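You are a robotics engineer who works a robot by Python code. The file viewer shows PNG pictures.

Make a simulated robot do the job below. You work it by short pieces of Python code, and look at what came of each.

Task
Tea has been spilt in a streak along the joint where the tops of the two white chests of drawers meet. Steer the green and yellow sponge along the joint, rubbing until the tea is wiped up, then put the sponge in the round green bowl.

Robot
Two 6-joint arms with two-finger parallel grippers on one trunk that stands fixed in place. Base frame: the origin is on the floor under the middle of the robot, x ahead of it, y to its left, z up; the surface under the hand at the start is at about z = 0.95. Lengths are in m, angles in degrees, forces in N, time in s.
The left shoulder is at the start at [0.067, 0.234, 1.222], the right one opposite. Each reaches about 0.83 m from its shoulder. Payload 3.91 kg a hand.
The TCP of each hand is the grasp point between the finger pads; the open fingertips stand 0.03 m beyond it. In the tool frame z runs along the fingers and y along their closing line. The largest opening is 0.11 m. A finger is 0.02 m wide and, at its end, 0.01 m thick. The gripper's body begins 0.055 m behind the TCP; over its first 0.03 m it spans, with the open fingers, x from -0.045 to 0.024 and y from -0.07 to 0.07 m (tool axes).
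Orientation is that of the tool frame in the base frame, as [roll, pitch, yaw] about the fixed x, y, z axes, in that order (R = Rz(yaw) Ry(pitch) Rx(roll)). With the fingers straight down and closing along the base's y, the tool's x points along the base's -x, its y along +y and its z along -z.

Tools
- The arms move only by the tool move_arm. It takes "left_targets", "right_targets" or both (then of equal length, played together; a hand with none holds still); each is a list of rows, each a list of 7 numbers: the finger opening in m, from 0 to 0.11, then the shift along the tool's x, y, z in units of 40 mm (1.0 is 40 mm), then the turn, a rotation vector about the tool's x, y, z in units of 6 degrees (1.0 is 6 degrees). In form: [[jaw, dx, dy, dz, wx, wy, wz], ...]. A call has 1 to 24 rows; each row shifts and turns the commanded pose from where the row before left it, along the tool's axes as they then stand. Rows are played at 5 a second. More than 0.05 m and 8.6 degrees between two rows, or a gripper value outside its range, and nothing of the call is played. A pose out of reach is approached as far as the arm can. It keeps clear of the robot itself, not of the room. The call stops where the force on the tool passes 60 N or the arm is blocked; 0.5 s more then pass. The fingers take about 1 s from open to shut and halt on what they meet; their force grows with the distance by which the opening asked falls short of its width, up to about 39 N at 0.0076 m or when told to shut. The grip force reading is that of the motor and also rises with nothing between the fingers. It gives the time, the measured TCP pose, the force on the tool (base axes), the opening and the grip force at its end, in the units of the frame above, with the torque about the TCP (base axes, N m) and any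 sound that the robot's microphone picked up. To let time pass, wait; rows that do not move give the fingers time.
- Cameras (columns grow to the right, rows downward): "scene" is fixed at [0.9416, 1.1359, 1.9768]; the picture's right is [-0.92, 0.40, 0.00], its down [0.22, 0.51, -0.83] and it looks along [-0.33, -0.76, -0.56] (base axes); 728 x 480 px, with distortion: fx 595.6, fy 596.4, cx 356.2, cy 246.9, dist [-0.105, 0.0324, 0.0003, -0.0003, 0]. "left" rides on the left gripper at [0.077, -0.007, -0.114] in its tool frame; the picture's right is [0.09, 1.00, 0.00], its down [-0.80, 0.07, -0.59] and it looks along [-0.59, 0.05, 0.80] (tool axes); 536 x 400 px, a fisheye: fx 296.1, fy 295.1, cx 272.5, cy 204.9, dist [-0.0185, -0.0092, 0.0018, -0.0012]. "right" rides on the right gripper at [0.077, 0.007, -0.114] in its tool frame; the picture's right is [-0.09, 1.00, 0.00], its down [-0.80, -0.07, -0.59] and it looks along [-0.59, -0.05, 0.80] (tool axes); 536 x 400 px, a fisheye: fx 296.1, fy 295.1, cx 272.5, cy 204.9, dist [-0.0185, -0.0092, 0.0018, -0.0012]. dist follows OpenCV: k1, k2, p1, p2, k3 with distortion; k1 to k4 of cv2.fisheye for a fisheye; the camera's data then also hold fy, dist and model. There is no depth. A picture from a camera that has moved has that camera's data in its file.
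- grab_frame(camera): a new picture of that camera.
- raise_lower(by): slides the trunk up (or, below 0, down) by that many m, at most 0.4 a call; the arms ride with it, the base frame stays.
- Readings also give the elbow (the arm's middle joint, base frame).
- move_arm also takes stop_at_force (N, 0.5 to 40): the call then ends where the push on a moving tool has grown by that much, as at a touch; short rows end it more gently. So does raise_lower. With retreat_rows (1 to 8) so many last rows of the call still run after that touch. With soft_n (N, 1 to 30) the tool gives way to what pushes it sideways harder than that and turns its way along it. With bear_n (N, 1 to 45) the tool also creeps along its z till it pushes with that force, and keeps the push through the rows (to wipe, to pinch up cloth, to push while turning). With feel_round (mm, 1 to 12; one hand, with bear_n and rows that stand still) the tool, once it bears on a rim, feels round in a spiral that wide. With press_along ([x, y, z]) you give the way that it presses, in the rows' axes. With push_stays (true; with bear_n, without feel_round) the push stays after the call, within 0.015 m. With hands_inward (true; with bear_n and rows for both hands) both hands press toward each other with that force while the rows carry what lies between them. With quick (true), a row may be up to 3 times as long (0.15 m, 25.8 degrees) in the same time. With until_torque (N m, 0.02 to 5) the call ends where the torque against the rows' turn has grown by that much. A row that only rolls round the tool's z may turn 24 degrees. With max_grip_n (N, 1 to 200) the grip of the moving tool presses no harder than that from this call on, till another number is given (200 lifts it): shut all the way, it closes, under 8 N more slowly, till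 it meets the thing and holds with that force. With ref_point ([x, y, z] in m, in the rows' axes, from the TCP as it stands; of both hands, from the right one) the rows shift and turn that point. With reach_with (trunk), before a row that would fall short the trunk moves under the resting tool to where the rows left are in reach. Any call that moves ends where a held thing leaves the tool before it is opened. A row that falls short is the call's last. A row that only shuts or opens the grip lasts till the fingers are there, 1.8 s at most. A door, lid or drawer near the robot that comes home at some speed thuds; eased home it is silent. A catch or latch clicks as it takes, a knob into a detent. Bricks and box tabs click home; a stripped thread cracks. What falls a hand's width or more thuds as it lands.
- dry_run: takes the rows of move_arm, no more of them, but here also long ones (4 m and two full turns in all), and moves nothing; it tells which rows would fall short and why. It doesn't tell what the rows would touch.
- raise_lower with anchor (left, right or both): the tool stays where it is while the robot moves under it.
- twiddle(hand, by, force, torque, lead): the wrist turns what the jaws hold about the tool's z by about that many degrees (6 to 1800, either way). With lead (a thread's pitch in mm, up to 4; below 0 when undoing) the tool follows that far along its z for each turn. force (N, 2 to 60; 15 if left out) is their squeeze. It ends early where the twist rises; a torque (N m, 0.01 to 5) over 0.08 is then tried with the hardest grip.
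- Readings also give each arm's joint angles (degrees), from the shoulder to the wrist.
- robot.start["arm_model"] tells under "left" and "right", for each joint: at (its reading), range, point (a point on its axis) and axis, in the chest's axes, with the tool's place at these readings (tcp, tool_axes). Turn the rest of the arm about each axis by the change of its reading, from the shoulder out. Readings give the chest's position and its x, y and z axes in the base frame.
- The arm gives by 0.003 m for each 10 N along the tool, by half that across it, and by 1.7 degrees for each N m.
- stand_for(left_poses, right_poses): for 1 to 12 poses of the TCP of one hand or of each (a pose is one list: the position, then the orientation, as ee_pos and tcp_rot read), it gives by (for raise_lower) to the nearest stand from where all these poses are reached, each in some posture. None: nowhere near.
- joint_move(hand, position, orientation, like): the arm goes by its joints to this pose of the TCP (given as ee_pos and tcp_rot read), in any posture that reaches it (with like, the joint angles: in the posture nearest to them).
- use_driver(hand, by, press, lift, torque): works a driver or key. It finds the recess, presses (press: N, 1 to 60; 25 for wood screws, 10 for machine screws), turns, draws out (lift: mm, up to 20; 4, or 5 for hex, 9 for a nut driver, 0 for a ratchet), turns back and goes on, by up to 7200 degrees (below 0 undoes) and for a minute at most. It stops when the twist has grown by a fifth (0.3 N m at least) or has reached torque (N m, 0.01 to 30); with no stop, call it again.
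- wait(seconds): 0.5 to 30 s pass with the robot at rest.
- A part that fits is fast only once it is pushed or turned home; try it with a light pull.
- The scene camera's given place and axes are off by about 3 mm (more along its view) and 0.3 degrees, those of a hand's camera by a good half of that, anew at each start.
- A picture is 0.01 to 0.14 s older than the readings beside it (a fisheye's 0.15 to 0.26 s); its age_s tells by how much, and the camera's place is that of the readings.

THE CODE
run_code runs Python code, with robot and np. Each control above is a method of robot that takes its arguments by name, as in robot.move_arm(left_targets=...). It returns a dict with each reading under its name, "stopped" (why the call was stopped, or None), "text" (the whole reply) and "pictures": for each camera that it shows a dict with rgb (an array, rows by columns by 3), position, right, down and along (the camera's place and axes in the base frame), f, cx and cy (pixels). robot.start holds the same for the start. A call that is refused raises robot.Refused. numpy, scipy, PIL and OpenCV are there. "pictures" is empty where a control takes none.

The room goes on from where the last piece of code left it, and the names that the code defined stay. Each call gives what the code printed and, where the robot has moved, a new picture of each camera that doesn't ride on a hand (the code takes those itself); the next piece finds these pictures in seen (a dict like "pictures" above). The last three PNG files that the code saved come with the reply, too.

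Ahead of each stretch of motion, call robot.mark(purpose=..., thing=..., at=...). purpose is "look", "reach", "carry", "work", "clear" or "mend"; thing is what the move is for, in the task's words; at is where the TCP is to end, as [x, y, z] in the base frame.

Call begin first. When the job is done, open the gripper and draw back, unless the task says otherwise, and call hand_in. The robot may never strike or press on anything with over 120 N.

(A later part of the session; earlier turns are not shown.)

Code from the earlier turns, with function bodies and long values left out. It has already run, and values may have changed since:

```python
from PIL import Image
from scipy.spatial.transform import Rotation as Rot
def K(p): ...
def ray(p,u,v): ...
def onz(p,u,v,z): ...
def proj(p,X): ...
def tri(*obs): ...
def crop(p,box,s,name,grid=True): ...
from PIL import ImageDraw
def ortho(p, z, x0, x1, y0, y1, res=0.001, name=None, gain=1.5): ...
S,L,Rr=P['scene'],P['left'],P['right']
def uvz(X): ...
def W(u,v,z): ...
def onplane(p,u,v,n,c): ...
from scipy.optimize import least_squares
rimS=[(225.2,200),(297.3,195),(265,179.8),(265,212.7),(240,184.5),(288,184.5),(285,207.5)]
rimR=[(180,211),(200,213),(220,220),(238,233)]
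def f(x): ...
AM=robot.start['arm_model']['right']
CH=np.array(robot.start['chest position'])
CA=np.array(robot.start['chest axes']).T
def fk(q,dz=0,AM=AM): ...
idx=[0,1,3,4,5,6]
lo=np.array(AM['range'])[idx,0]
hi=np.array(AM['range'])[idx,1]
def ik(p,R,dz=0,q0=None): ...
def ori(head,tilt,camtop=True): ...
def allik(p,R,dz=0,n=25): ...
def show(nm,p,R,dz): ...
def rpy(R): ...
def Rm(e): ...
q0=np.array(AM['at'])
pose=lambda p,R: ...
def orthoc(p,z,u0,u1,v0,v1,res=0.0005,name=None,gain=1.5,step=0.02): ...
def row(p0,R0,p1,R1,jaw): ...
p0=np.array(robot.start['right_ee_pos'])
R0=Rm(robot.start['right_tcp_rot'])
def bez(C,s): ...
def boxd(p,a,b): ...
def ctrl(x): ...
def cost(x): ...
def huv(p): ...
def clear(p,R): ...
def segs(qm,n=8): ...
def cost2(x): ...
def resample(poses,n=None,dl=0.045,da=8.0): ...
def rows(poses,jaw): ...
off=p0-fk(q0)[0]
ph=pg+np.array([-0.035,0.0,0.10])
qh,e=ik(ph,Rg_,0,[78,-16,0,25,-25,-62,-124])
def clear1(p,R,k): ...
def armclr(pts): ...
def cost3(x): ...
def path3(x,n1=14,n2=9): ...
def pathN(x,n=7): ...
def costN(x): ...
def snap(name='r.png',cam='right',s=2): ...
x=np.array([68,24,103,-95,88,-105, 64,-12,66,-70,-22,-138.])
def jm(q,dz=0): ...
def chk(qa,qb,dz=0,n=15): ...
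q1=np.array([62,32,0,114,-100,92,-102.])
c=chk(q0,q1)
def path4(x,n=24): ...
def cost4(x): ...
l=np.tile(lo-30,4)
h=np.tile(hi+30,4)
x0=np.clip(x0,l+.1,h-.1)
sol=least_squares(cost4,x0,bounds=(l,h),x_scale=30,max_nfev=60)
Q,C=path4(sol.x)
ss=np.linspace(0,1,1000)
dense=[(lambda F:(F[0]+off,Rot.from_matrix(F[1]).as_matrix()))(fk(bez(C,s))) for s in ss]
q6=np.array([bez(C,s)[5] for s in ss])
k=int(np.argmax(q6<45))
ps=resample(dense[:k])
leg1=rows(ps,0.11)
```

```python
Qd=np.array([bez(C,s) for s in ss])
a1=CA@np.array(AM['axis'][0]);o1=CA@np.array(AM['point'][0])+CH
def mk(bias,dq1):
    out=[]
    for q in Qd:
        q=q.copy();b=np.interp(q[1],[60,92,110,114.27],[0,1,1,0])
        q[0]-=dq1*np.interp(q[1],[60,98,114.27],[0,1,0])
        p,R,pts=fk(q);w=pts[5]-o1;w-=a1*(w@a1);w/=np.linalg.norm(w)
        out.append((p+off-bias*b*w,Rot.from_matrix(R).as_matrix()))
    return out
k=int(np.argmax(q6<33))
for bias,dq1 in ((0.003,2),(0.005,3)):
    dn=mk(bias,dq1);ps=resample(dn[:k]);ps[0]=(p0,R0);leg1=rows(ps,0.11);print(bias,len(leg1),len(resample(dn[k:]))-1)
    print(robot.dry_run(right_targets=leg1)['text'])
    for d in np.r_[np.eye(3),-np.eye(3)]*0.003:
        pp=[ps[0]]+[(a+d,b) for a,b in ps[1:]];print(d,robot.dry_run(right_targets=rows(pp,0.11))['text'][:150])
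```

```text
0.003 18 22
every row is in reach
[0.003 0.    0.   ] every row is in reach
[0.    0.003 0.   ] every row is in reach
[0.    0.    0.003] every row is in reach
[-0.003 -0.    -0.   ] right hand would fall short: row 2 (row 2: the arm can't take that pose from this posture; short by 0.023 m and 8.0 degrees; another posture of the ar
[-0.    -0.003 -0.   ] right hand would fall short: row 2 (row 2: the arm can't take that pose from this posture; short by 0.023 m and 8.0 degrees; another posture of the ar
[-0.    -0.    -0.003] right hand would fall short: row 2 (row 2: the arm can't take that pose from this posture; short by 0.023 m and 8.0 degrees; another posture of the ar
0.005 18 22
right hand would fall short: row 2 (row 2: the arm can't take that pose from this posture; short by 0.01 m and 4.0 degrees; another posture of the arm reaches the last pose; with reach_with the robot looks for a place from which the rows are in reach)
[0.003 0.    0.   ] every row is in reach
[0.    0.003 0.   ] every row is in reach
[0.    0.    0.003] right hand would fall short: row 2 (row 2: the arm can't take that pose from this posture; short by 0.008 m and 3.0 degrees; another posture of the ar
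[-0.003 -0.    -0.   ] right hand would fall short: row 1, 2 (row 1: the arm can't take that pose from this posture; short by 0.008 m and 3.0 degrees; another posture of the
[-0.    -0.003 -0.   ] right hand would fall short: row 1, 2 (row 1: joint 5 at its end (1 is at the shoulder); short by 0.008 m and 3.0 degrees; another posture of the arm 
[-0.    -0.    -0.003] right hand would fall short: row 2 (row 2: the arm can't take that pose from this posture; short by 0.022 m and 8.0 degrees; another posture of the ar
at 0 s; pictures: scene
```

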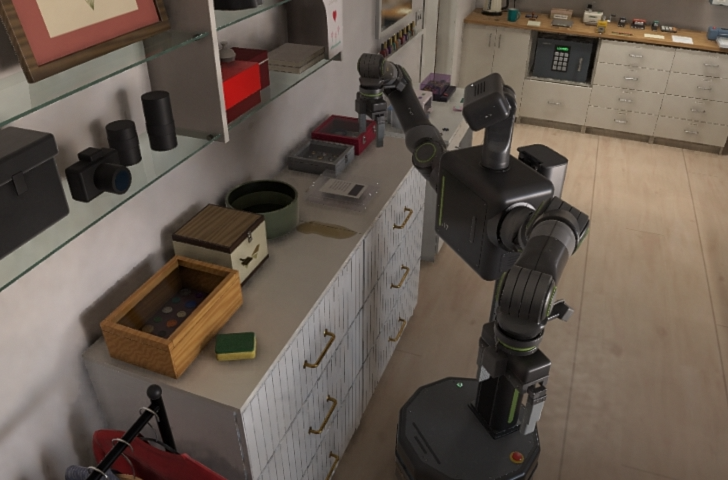

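```python
dn=mk(0.0022,2);ps=resample(dn[:k]);ps[0]=(p0,R0);leg1=rows(ps,0.11)
t=robot.dry_run(right_targets=leg1)['text'];print(t)
if t.startswith('every'):
    robot.mark(purpose='reach',thing='green and yellow sponge',at=list(map(float,ph)))
    r=robot.move_arm(right_targets=leg1);print(r['text']);print(Qd[k].round(1),ps[-1][0],rpy(ps[-1][1]))
```

```text
every row is in reach
time_s: 4.8
left_ee_pos: [0.4716, 0.6411, 1.2862]
left_tcp_rot: [-179.8, -0.1, 180.0]
left_force: [0.4, 0.4, 0.3]
left_torque: [0.0, 0.0, -0.01]
left_grip_width: 0.1101
left_finger_force: 0.0
left_joint angles: [-46.5, 144.8, 0.0, 34.3, -20.4, 96.6, 141.4]
left_elbow: [0.2451, 0.4557, 1.4266]
right_ee_pos: [0.4998, -0.1145, 1.4712]
right_tcp_rot: [44.7, 17.8, 161.9]
right_force: [-0.1, -0.1, -0.1]
right_torque: [-0.03, 0.02, -0.02]
right_grip_width: 0.1099
right_finger_force: 0.0
right_joint angles: [58.3, 24.8, 0.0, 107.2, -57.7, 32.8, -142.6]
right_elbow: [0.3992, -0.3356, 1.0826]
right joints allow a turn about the tool's z of: [310.0, -30.0]
trunk travel left (down, up): [-0.711, 0.229]
chest position: [0.0051, 0.0013, 1.2168]
chest axes: [[1.0, 0.0, -0.0042], [0.0, 1.0, -0.0012], [0.0042, 0.0012, 1.0]]
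[  58.5   24.1    0.   106.2  -57.8   32.9 -143.1] [ 0.50182064 -0.11340231  1.47378755] [ 44.63196908  17.70557141 161.79227676]
at 5 s; pictures: scene
```

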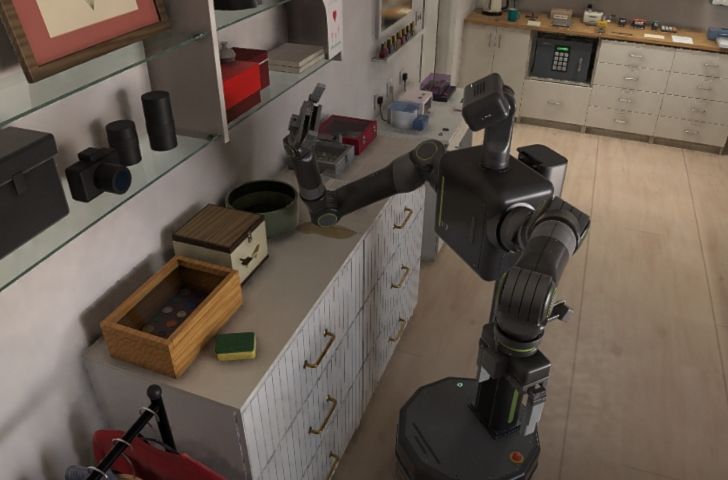

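```python
def cur(r): return np.array(r['right_ee_pos']),Rm(r['right_tcp_rot'])
pc,Rc=cur(r);qc=np.array(r['right_joint angles'])
off2=pc-fk(qc)[0];print(off2,np.degrees(Rot.from_matrix(Rc@fk(qc)[1].T).as_rotvec()))
n=len(Qd)-k
dn2=[]
for i,q in enumerate(Qd[k:]):
    w=1-i/(n-1);p,R,_=fk(q+(qc-Qd[k])*w);dn2.append((p+off2*w,Rot.from_matrix(R).as_matrix()))
ps2=resample(dn2);ps2[0]=(pc,Rc);print(len(ps2)-1)
pt,Rt,_=fk([62,-8,0,60,5,-80,-140]);Rt=Rot.from_matrix(Rt).as_matrix()
print(robot.dry_run(right_targets=rows(ps2+[(pt,Rt)],0.11))['text'])
for d in np.r_[np.eye(3),-np.eye(3)]*0.004:
    pp=[ps2[0]]+[(a+d,b) for a,b in ps2[1:]]+[(pt,Rt)];print(d,robot.dry_run(right_targets=rows(pp,0.11))['text'][:170])
```

```text
[ 0.0070742   0.00073165 -0.00158625] [-0.00437068  0.31559899  0.00202841]
22
every row is in reach
[0.004 0.    0.   ] right hand would fall short: row 6 (row 6: joint 6 at its end (1 is at the shoulder); short by 0.01 m and 4.0 degrees; another posture of the arm reaches the last pose; w
[0.    0.004 0.   ] right hand would fall short: row 6 (row 6: joint 6 at its end (1 is at the shoulder); short by 0.009 m and 3.0 degrees; another posture of the arm reaches the last pose; 
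[0.    0.    0.004] every row is in reach
[-0.004 -0.    -0.   ] every row is in reach
[-0.    -0.004 -0.   ] every row is in reach
[-0.    -0.    -0.004] right hand would fall short: row 6 (row 6: joint 6 at its end (1 is at the shoulder); short by 0.008 m and 3.0 degrees; another posture of the arm reaches the last pose;
at 5 s; pictures: scene
```

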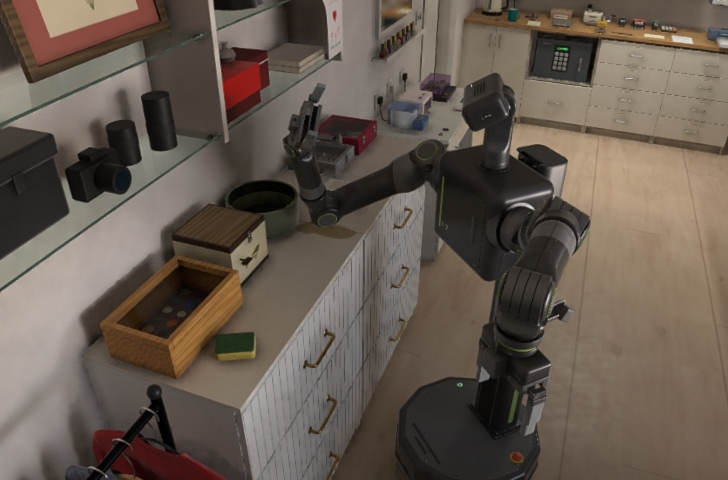

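```python
d=np.array([-0.001,-0.001,0.001])
pp=[ps2[0]]+[(a+d*w,b) for (a,b),w in zip(ps2[1:],np.interp(np.arange(22),[0,10,21],[1,1,0]))]
r=robot.move_arm(right_targets=rows(pp,0.11));print(r['text'])
H1=snap()
```

```text
time_s: 9.8
left_ee_pos: [0.4716, 0.6419, 1.2853]
left_tcp_rot: [-179.8, -0.1, 180.0]
left_force: [0.7, -0.2, 0.5]
left_torque: [0.01, 0.02, -0.03]
left_grip_width: 0.1101
left_finger_force: 0.0
left_joint angles: [-45.9, 144.8, 0.0, 34.9, -20.7, 96.5, 141.7]
left_elbow: [0.244, 0.4566, 1.4282]
right_ee_pos: [0.7348, 0.0316, 1.0681]
right_tcp_rot: [179.9, -41.9, -17.7]
right_force: [0.0, -0.4, -1.0]
right_torque: [-0.05, 0.01, 0.01]
right_grip_width: 0.1099
right_finger_force: 0.1
right_joint angles: [69.3, -18.3, 0.0, 52.3, -28.7, -87.0, -137.9]
right_elbow: [0.377, -0.0716, 1.0964]
right joints allow a turn about the tool's z of: [310.0, -30.0]
trunk travel left (down, up): [-0.711, 0.229]
chest position: [0.0069, 0.0039, 1.2172]
chest axes: [[1.0, 0.0, -0.0048], [0.0, 1.0, -0.003], [0.0048, 0.003, 1.0]]
at 10 s; pictures: scene, r.png
```

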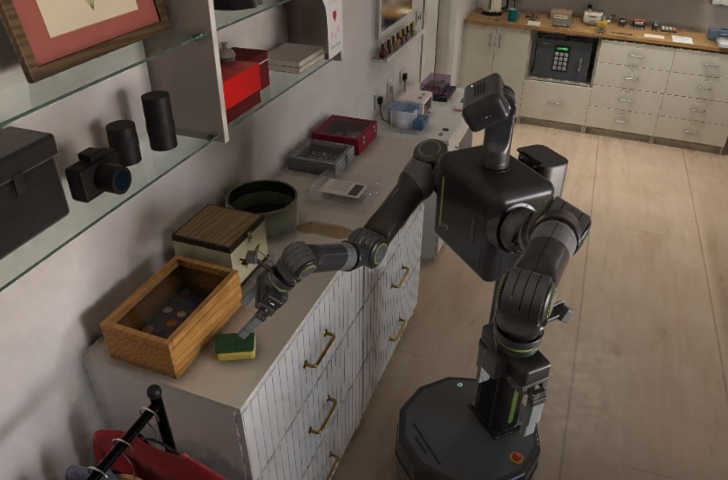

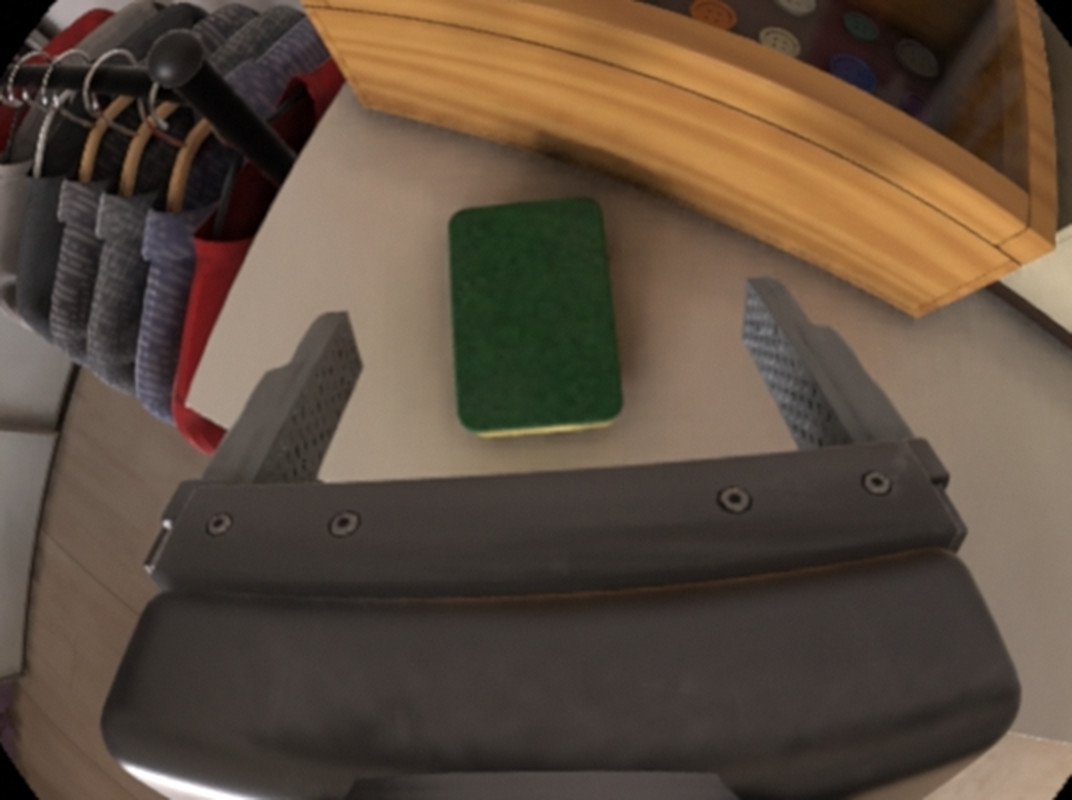

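```python
crop(H1,(210,85,330,230),7,'a.png')
print('chest corner',tri((S,241,408),(H1,92.5,202)), tri((L,78.5,222),(H1,92.5,202)))
print('wood corner',tri((S,177,378.5),(H1,181.5,53.5)))
print('wood corner2',tri((S,242.5,303),(H1,458.5,158.5)))
for a,b in [((254,331),(312,209)),((253.3,349.3),(229.5,215)),((213.7,352),(223,105)),((215.5,333.5),(299.5,96.5))]:
    print(tri((S,*a),(H1,*b)))
for z in (0.958,0.964,0.97):
    c=np.array([onz(H1,*b,z) for b in [(312,209),(229.5,215),(223,105),(299.5,96.5)]])
    ax=(c[2]+c[3]-c[0]-c[1])/2;print(z,c.mean(0),np.linalg.norm(ax),np.linalg.norm(c[0]-c[1]),np.linalg.norm(c[2]-c[3]),np.degrees(np.arctan2(ax[1],ax[0])))
# front edge of the top seen by the three hand pictures
for z in (0.928,0.934,0.94):
    print(z,[uvz(onz(p,a,b,z))[:2] for p,a,b in [(H1,92.5,202),(H1,112,213.5),(H1,520,369),(L,78.5,222),(L,22.5,170),(Rr,285,81),(Rr,172,0),(Rr,371,157)]])
# where the scene camera sees the fingers
S1=seen['scene'];pc,Rc=cur(r)
Sg=dict(S1); Sg['rgb']=(255*(S1['rgb']/255.)**0.6).astype(np.uint8)
crop(Sg,(205,280,305,370),10,'b.png')
im=Image.open('b.png');d=ImageDraw.Draw(im)
for t in [(x,y,0.03) for x in (-.01,.01) for y in (.055,.065,-.055)]:
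    u=(proj(S1,pc+Rc@np.array(t))[0]-[205,280]+.5)*10;d.ellipse([u[0]-2,u[1]-2,u[0]+2,u[1]+2],fill=(255,0,0))
im.save('b.png')
im=Image.fromarray(H1['rgb']).resize((1608,1200),Image.BICUBIC);d=ImageDraw.Draw(im)
for t in [(x,y,z) for x in (-.01,0,.01) for y in (.055,-.055) for z in (0.03,0.02,0.01,0,-0.01)]:
    u=(proj(H1,pc+Rc@np.array(t))[0]+.5)*3;d.ellipse([u[0]-2,u[1]-2,u[0]+2,u[1]+2],fill=(255,0,0))
im.crop((300,350,1400,800)).save('c.png')
```

```text
chest corner (array([0.82007514, 0.21581853, 0.93971873]), [0.0005126933342696207, 0.0005126933342695146]) (array([0.81610696, 0.2097624 , 0.9485639 ]), [2.9614815013210764e-05, 2.961481501308044e-05])
wood corner (array([0.93906817, 0.06736895, 0.93976617]), [0.001316366563913492, 0.0013163665639135903])
wood corner2 (array([ 0.7151953 , -0.1872368 ,  0.90559955]), [0.0009816571281545392, 0.0009816571281545388])
(array([0.72695297, 0.00551131, 0.96345124]), [0.0015558496488792522, 0.0015558496488793428])
(array([0.74721855, 0.07057012, 0.96501775]), [0.0011979293251274017, 0.001197929325127326])
(array([0.84017251, 0.04271366, 0.96648994]), [0.000366489784191668, 0.00036648978419180417])
(array([ 0.82120367, -0.02306859,  0.96494586]), [0.0005364798690738282, 0.000536479869073594])
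0.958 [0.7856135  0.02385931 0.958     ] 0.10295172952930338 0.07000317161290978 0.07085724417546772 -16.744499699826466
0.964 [0.78389854 0.02402036 0.964     ] 0.1004549212141222 0.06830543907581417 0.06913879848002386 -16.74449969982647
0.97 [0.78218358 0.02418141 0.97      ] 0.09795811289894105 0.06660770653871853 0.06742035278458006 -16.744499699826466
0.928 [array([ 0.7936, -0.007 ]), array([ 0.7611, -0.0071]), array([ 0.2055, -0.0042]), array([0.7776, 0.0248]), array([0.5715, 0.0218]), array([0.001 , 0.0016]), array([-0.2333,  0.001 ]), array([0.2175, 0.0004])]
0.934 [array([ 0.7889, -0.0057]), array([ 0.7572, -0.0058]), array([ 0.2136, -0.003 ]), array([0.7777, 0.0168]), array([0.5741, 0.0139]), array([-0.    ,  0.0007]), array([-2.314e-01,  1.000e-04]), array([ 0.2138, -0.0004])]
0.94 [array([ 0.7843, -0.0044]), array([ 0.7533, -0.0045]), array([ 0.2217, -0.0018]), array([0.7777, 0.0088]), array([0.5768, 0.006 ]), array([-0.001 , -0.0001]), array([-0.2295, -0.0007]), array([ 0.21  , -0.0013])]
at 10 s; pictures: a.png, b.png, c.png
```

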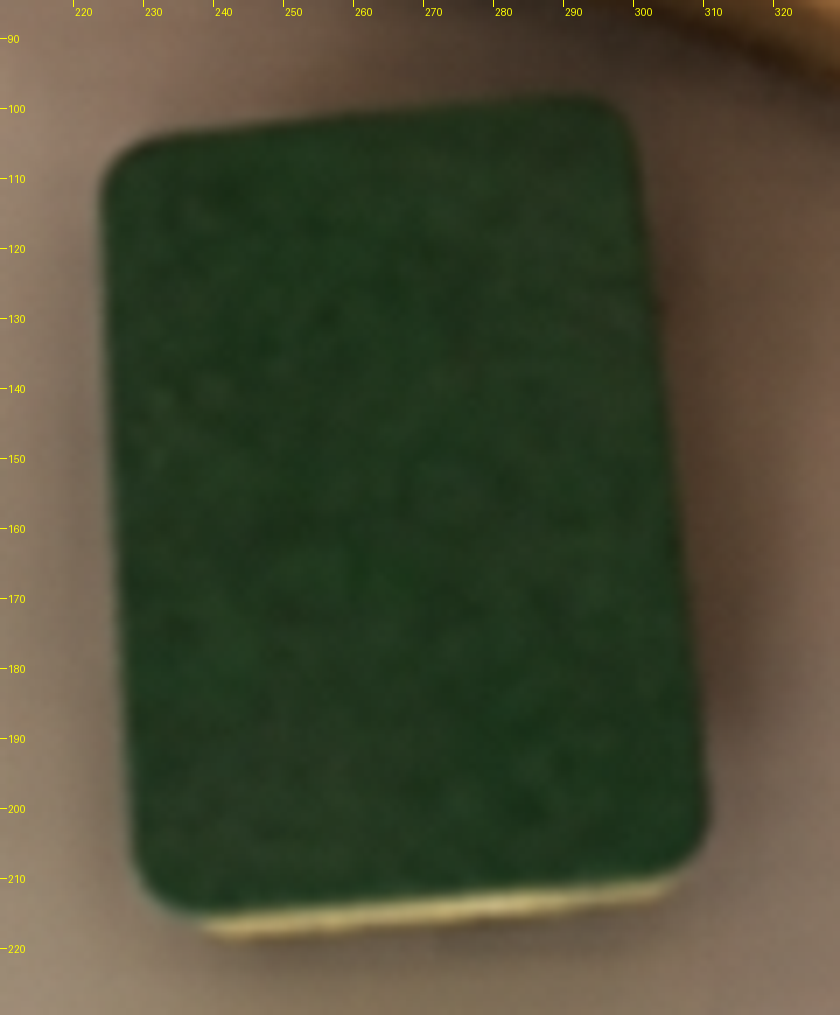

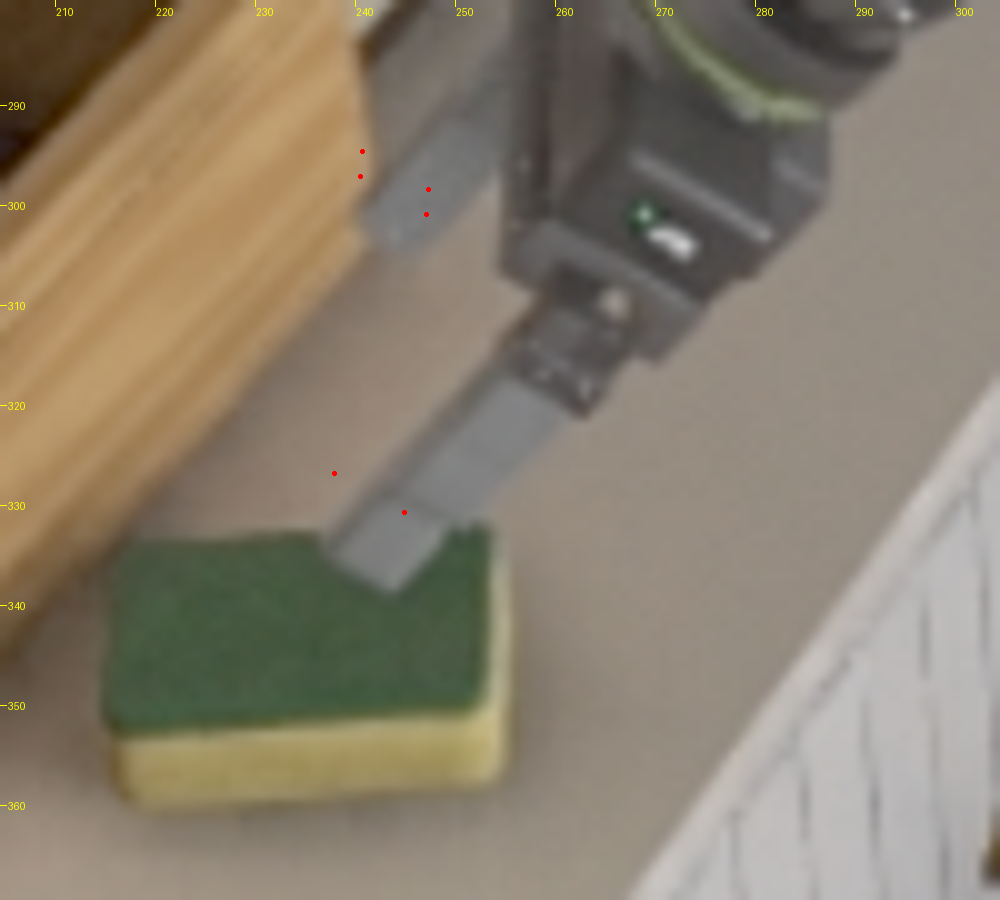

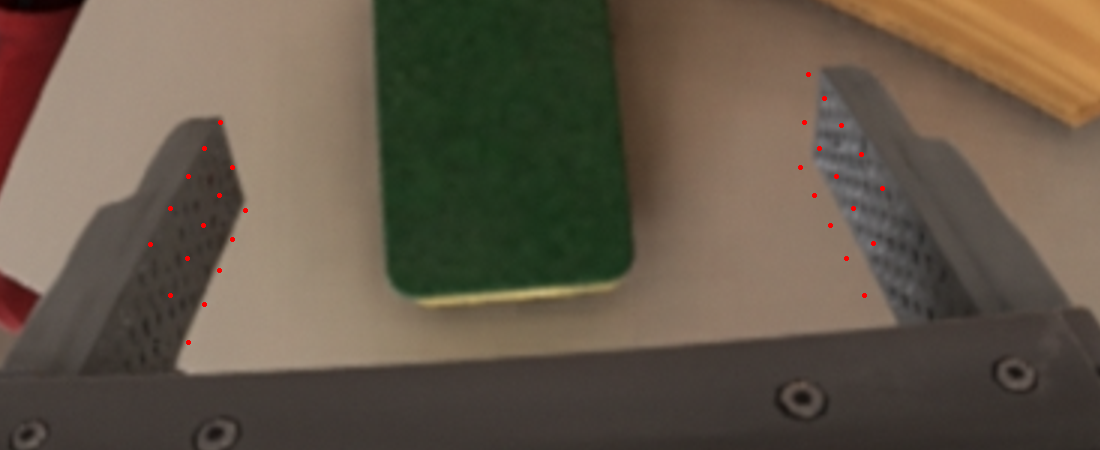

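```python
def corr(p,rv,t=np.zeros(3)):
    q=dict(p);R=Rot.from_rotvec(np.radians(rv)).as_matrix()
    for k_ in ('right','down','along'): q[k_]=R@p[k_]
    q['position']=p['position']+t;return q
print('start right tips pred',proj(S,[p0+R0@np.array([x,.065,.03]) for x in (-.01,.01)]))
pl=np.array(robot.start['left_ee_pos']);Rl=Rm(robot.start['left_tcp_rot'])
print('start left tips pred',proj(S,[pl+Rl@np.array([x,.065,.03]) for x in (-.01,.01)]))
known=[(pc+Rc@np.array([-.0095,-.065,.03]),(243.5,338.8)),(pc+Rc@np.array([.0095,-.065,.03]),(237,335)),(pc+Rc@np.array([-.0095,.056,.03]),(245.7,305.7)),
 (p0+R0@np.array([-.0095,.065,.03]),(376,146.3)),(p0+R0@np.array([.0095,.065,.03]),(382,146)),
 (pl+Rl@np.array([-.0095,.065,.03]),(524,434.5)),(pl+Rl@np.array([.0095,.065,.03]),(533.5,431.5))]
pairs=[[('S',241,408),('H',92.5,202),('L',78.5,222)],[('S',177,378.5),('H',181.5,53.5)],[('S',364,233),('R',285,81)],[('S',356.5,232),('R',277,92)]]
sp=[[('S',254,331),('H',312,209),('L',7.5,192)],[('S',253.3,349.3),('H',229,216),('L',24.5,199.5)],[('S',213.7,352),('H',223,105)],[('S',215.5,333.5),('H',299.5,96.5)]]
def unpack(x): return {'S':corr(S,x[:3],x[3:6]),'H':corr(H1,x[6:9]),'L':corr(L,x[9:12]),'R':corr(Rr,R0@Rc.T@x[6:9])}
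def ba(x):
    c=unpack(x);r=list(x[:3]/0.3)+list(x[3:6]/0.004)+list(x[6:12]/0.2)
    for X,uv in known: r+=list((proj(c['S'],X)[0]-uv)/0.7)
    for i,g in enumerate(pairs+sp):
        X=np.r_[x[14+2*i:16+2*i],x[12] if i<4 else x[13]]
        for n_,a,b in g: r+=list((proj(c[n_],X)[0]-(a,b))/0.8)
    return r
x0=np.r_[np.zeros(12),.948,.975,.816,.21,.93,.067,.268,-.342,.287,-.357,.727,.005,.747,.07,.84,.043,.82,-.02]
s=least_squares(ba,x0);print(s.x.round(4),np.round(s.fun,1));CAL=s.x;cams=unpack(s.x)
c=s.x[22:].reshape(4,2);ax=(c[2]+c[3]-c[0]-c[1])/2;print(c.mean(0),np.linalg.norm(ax),np.linalg.norm(c[0]-c[1]),np.degrees(np.arctan2(ax[1],ax[0])))
```

```text
start right tips pred [[377.27121519 142.26721588]
 [383.50240521 141.13395225]]
start left tips pred [[522.00567669 427.82516081]
 [532.71246136 423.40880208]]
[-0.173   0.2589 -0.1721  0.0013 -0.0078  0.0017 -0.0419  0.0295 -0.0606
 -0.1963 -0.0909  0.0566  0.9501  0.9793  0.8157  0.2086  0.9316  0.0648
  0.2648 -0.342   0.2826 -0.3562  0.7245  0.0073  0.7434  0.0689  0.8337
  0.0416  0.8152 -0.0205] [-0.6  0.9 -0.6  0.3 -2.   0.4 -0.2  0.1 -0.3 -1.  -0.5  0.3 -0.1 -0.1
 -0.5  0.1  0.1 -0.2  0.8  0.4  0.7 -0.7 -0.9  0.4  0.  -1.4 -0.5 -0.3
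 -0.4 -0.  -0.1 -0.8  0.1  0.5  0.2 -0.1 -0.4 -0.1  0.1 -0.2  0.4 -0.1
 -0.   0.2 -0.1  0.5  0.2  0.2  0.   0.5  0.1 -0.  -0.   0.2 -0.5  0.9
  0.3  0.3  0.1 -0.1  0.3  0.8  0.2 -0.1]
[0.77920389 0.02431324] 0.09462247562243263 0.0645137631738311 -16.96136183230837
at 10 s; pictures: none, as the robot has not moved
```

```python
zt=0.950
from scipy.spatial.transform import Slerp
def line(a,b,n,ease=True):
    sl=Slerp([0,1],Rot.from_matrix([a[1],b[1]]));t=np.linspace(0,1,n+1)
    if ease: t=0.5*t+0.5*(3*t**2-2*t**3)
    return [(a[0]+(b[0]-a[0])*s,sl(min(1,s)).as_matrix()) for s in t]
def gpose(tilt):
    R=ori(-16.9,tilt);t=np.radians(tilt)
    p=np.array([0.7785,0.0245,0])-0.02*R[:,2];p[2]=zt+0.007+0.03*np.cos(t)+0.01*np.sin(t);return p,R
for tilt in (34,36,38,40,42):
    g=gpose(tilt);q,e=ik(g[0]-np.array([.004,.003,0]),g[1],0,r['right_joint angles'])
    print(tilt,g[0].round(4),q.round(0),round(e,4),robot.dry_run(right_targets=rows(line((pc,Rc),g,7),0.095))['text'])
```

```text
34 [0.7678 0.0278 0.9875] [  81.  -14.    0.   16.  -17.  -68. -130.] 0.0 every row is in reach
36 [0.7673 0.0279 0.9871] [  77.  -14.    0.   22.  -20.  -69. -130.] 0.0 every row is in reach
38 [0.7667 0.0281 0.9868] [  75.  -15.    0.   26.  -23.  -70. -131.] 0.0 every row is in reach
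40 [0.7662 0.0282 0.9864] [  73.  -16.    0.   30.  -26.  -70. -130.] 0.0 every row is in reach
42 [0.7657 0.0284 0.986 ] [  71.  -16.    0.   32.  -28.  -70. -130.] 0.0 every row is in reach
at 10 s; pictures: scene
```

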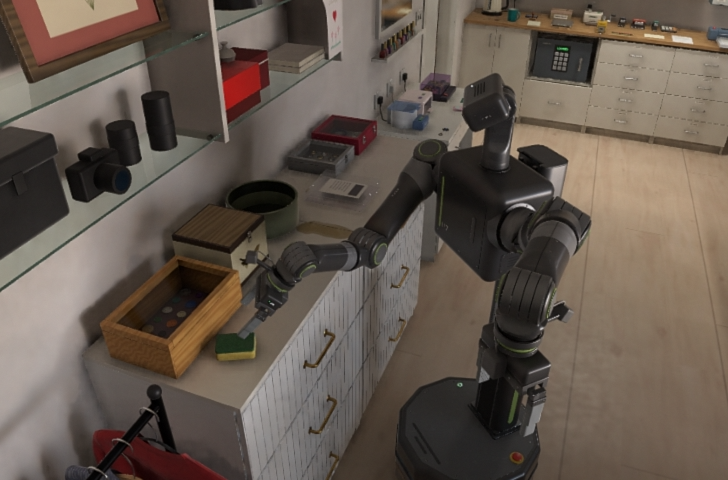

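```python
TILT=37;g=gpose(TILT)
robot.mark(purpose='reach',thing='green and yellow sponge',at=list(map(float,g[0])))
r=robot.move_arm(right_targets=rows(line((pc,Rc),g,7),np.r_[0.105,0.1,0.095,0.09,0.09,0.09,0.09]))
def rep(r): print(r['stopped'],'\n'.join(x for x in r['text'].split('\n') if not x.startswith(('left','chest axes'))))
rep(r);print(g[0],rpy(g[1]))
H2=snap();S2=robot.grab_frame(camera='scene')['pictures']['scene']
def gam(p): q=dict(p);q['rgb']=(255*(p['rgb']/255.)**0.6).astype(np.uint8);return q
crop(gam(S2),(195,290,305,380),9,'b.png')
```

```text
None time_s: 11.8
right_ee_pos: [0.77, 0.0269, 0.9879]
right_tcp_rot: [-179.8, -37.1, -17.2]
right_force: [0.1, -0.8, -1.0]
right_torque: [-0.03, 0.0, -0.02]
right_grip_width: 0.09
right_finger_force: 0.0
right_joint angles: [75.9, -14.7, 0.0, 24.8, -21.4, -69.7, -130.5]
right_elbow: [0.4014, -0.0805, 1.1336]
right joints allow a turn about the tool's z of: [300.0, -40.0]
trunk travel left (down, up): [-0.711, 0.229]
chest position: [0.0068, 0.0036, 1.2172]
[0.7669835  0.02799898 0.98697722] [180.  -37.  -16.9]
at 12 s; pictures: scene, r.png, b.png
```

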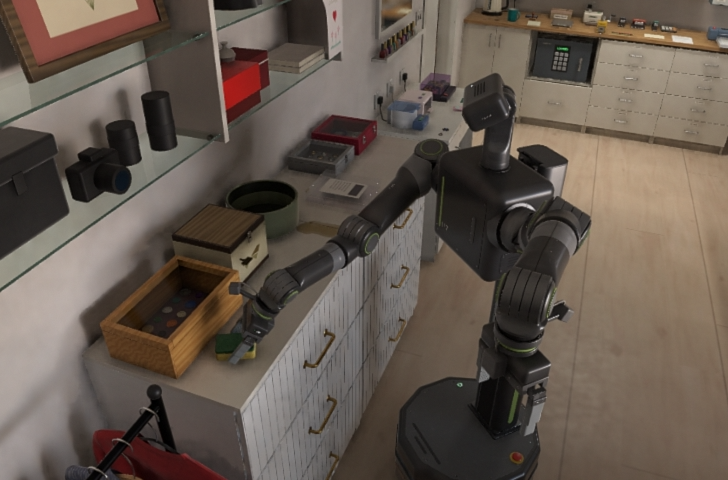

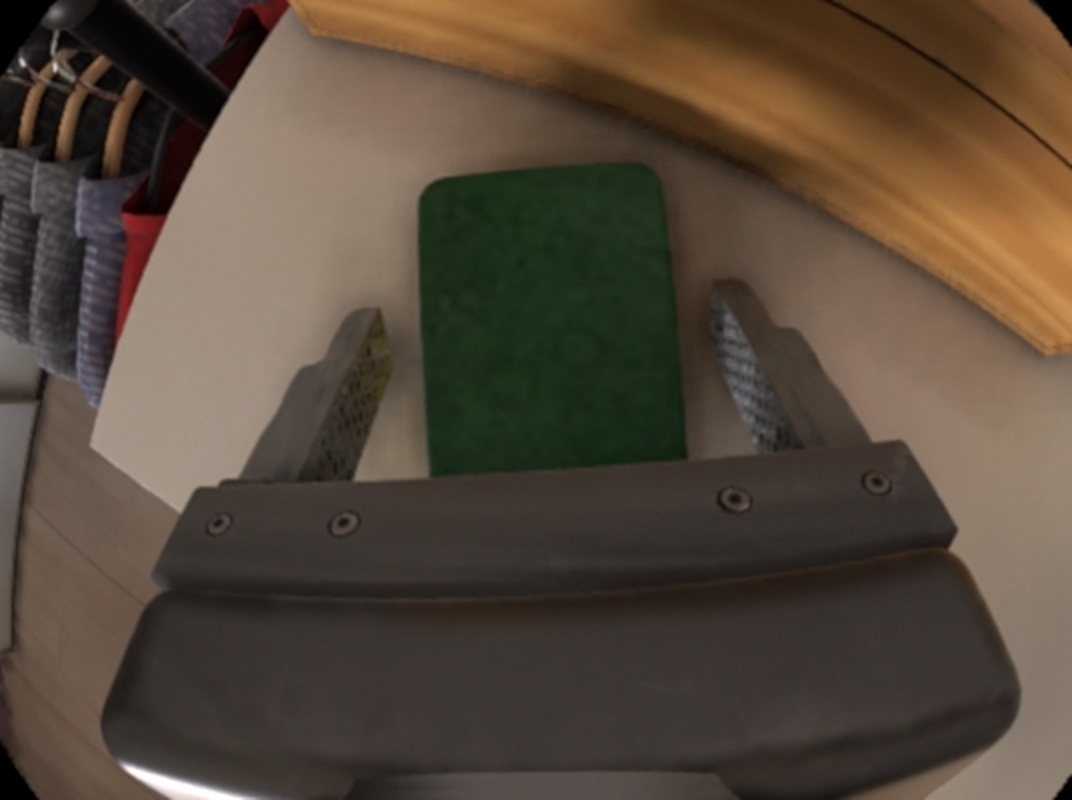

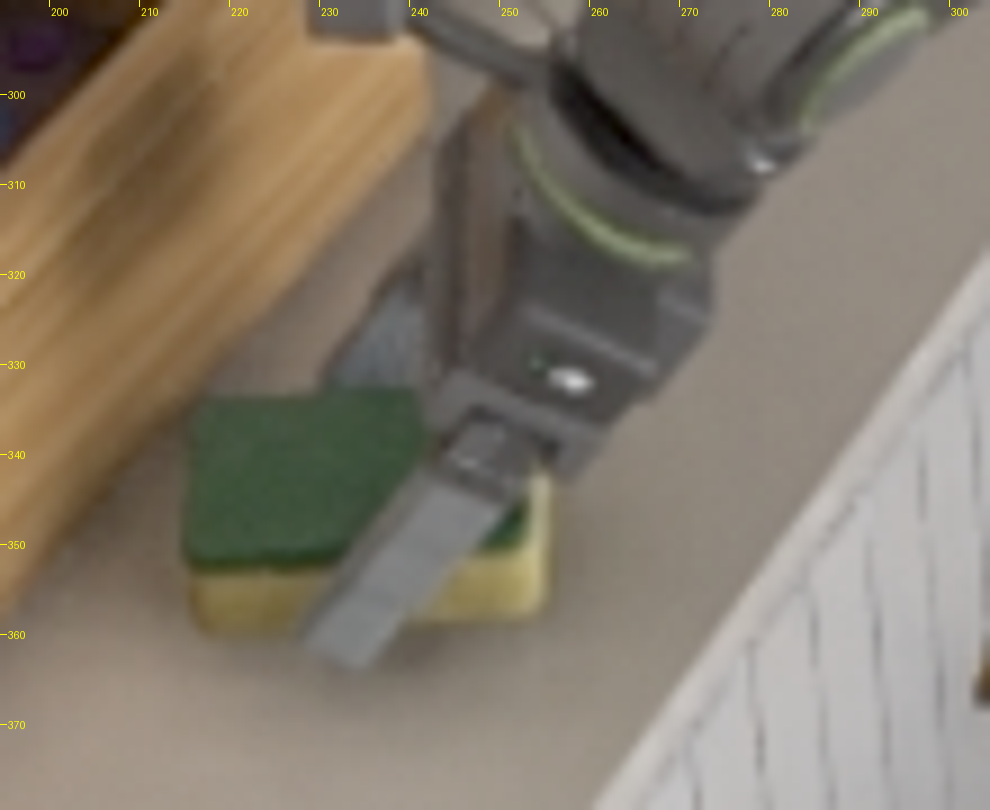

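```python
print(tri((H1,92.5,202),(H2,45,221.5)),tri((H1,181.5,53.5),(H2,155,17)),tri((H1,223,105),(H2,208.5,91)),tri((H1,299.5,96.5),(H2,329,79.5)))
pc,Rc=cur(r)
r=robot.move_arm(right_targets=[row(pc,Rc,g[0],Rc,0.075),[0.045,0,0,0,0,0,0],[0.045,0,0,0,0,0,0]]);rep(r)
H3=snap()
```

```text
(array([0.8199614 , 0.21454026, 0.9426533 ]), [0.001469743204526734, 0.001469743204526957]) (array([0.92766548, 0.06314943, 0.95667445]), [0.0018170888510703346, 0.00181708885107037]) (array([0.85499609, 0.04395857, 0.93922995]), [0.00010542491508573895, 0.00010542491508578365]) (array([ 0.80793051, -0.0166108 ,  0.99831998]), [0.0011305652214428105, 0.0011305652214424727])
None time_s: 13.1
right_ee_pos: [0.7653, 0.028, 0.9869]
right_tcp_rot: [179.9, -36.9, -16.9]
right_force: [-0.1, 0.6, 2.3]
right_mean force: [-0.11, 0.54, 1.77]
right_torque: [0.0, -0.01, 0.01]
right_grip_width: 0.047
right_finger_force: 6.0
right_joint angles: [74.5, -15.0, 0.0, 27.5, -21.9, -71.2, -131.2]
right_elbow: [0.3942, -0.0816, 1.1267]
right joints allow a turn about the tool's z of: [300.0, -40.0]
trunk travel left (down, up): [-0.711, 0.229]
chest position: [0.0066, 0.0037, 1.2172]
at 13 s; pictures: scene, r.png
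```

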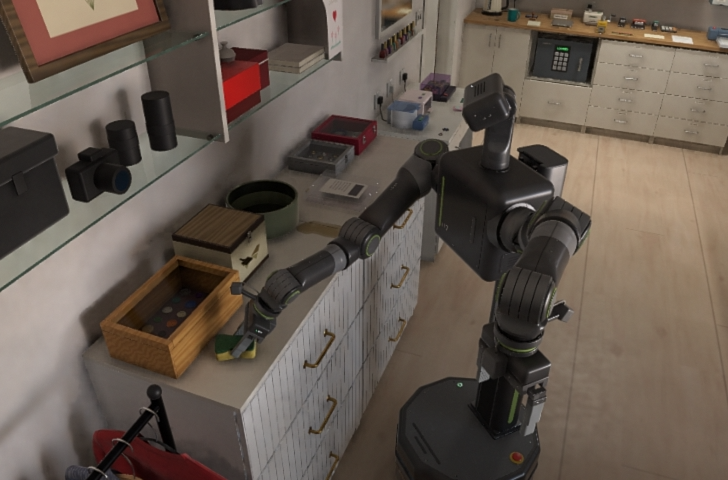

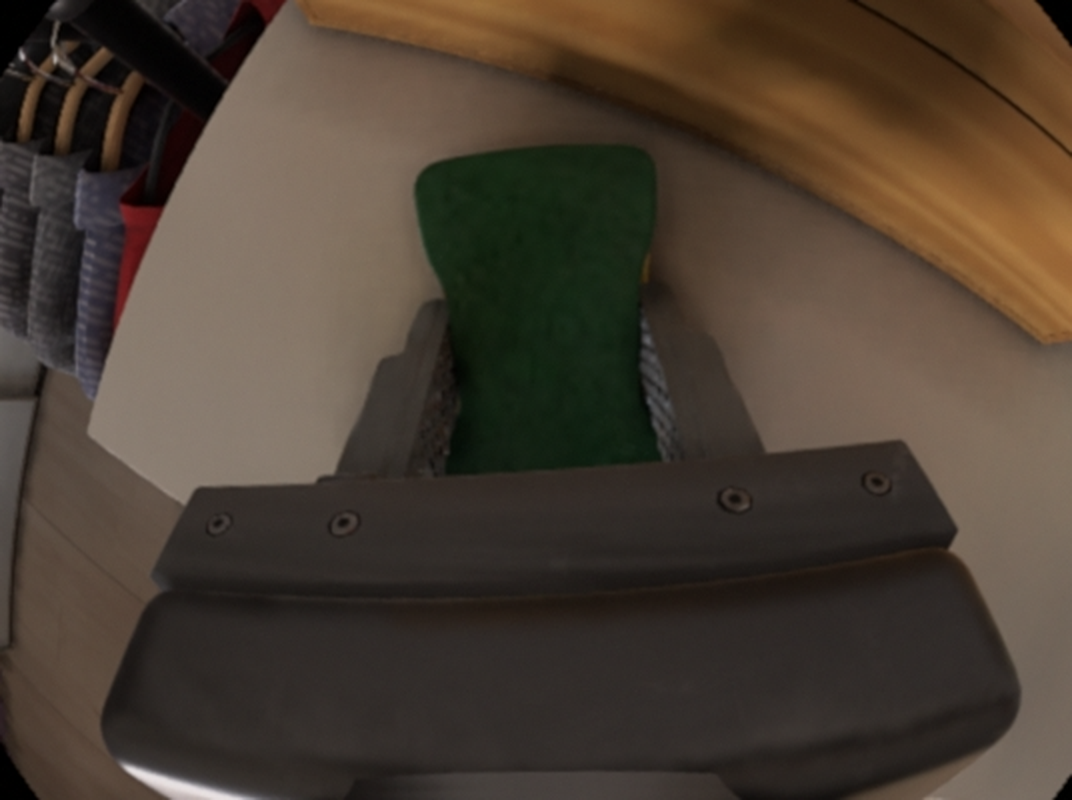

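```python
JAW=0.035
r=robot.move_arm(right_targets=[[JAW,0,0,0,0,0,0]]*2);rep(r)
H3=snap();S2=robot.grab_frame(camera='scene')['pictures']['scene'];crop(gam(S2),(195,290,305,380),9,'b.png')
# re-measure the work place with the corrected cameras and height
Sc,Rcam=cams['S'],cams['R']
O=np.r_[onz(Rcam,285,81,zt)[:2],0];print(O,uvz(onz(Rcam,204,178,zt)))
def f(x): return [np.linalg.norm(onz(p,a,b,x[2])[:2]-x[:2])-x[3] for p,l in ((Sc,rimS),(Rcam,rimR)) for a,b in l]
s=least_squares(f,[0.54,-0.54,1.03,0.11]);print('bowl',s.x,uvz(s.x[:3]),s.fun.round(3)); bowl=s.x
orthoc(Rcam,zt,-0.14,0.18,-0.03,0.3,0.0004,'a.png');
```

```text
stopped in row 2 (right hand): the held thing left the tool; the commanded pose is now the measured one time_s: 14.9
right_ee_pos: [0.7641, 0.0268, 0.9877]
right_tcp_rot: [-179.6, -37.1, -17.3]
right_force: [0.4, 0.2, 3.1]
right_mean force: [0.21, 0.34, 2.32]
right_torque: [-0.02, 0.0, 0.04]
right_grip_width: 0.0372
right_finger_force: 8.9
right_joint angles: [73.9, -15.1, 0.0, 28.6, -22.0, -71.5, -131.3]
right_elbow: [0.3973, -0.0821, 1.1231]
right joints allow a turn about the tool's z of: [300.0, -40.0]
trunk travel left (down, up): [-0.712, 0.228]
chest position: [0.0064, 0.0037, 1.2172]
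stopped in row 2 (right hand): the held thing left the tool; the commanded pose is now the measured one
[ 0.26507942 -0.34225671  0.        ] [0.0027 0.2308 0.95  ]
bowl [ 0.54127013 -0.53446073  1.04987344  0.11325468] [0.0594 0.3312 1.0499] [ 0.002  0.003 -0.001 -0.003  0.    -0.002 -0.    -0.     0.001  0.001
  0.   ]
at 15 s; pictures: scene, r.png, b.png, a.png
```

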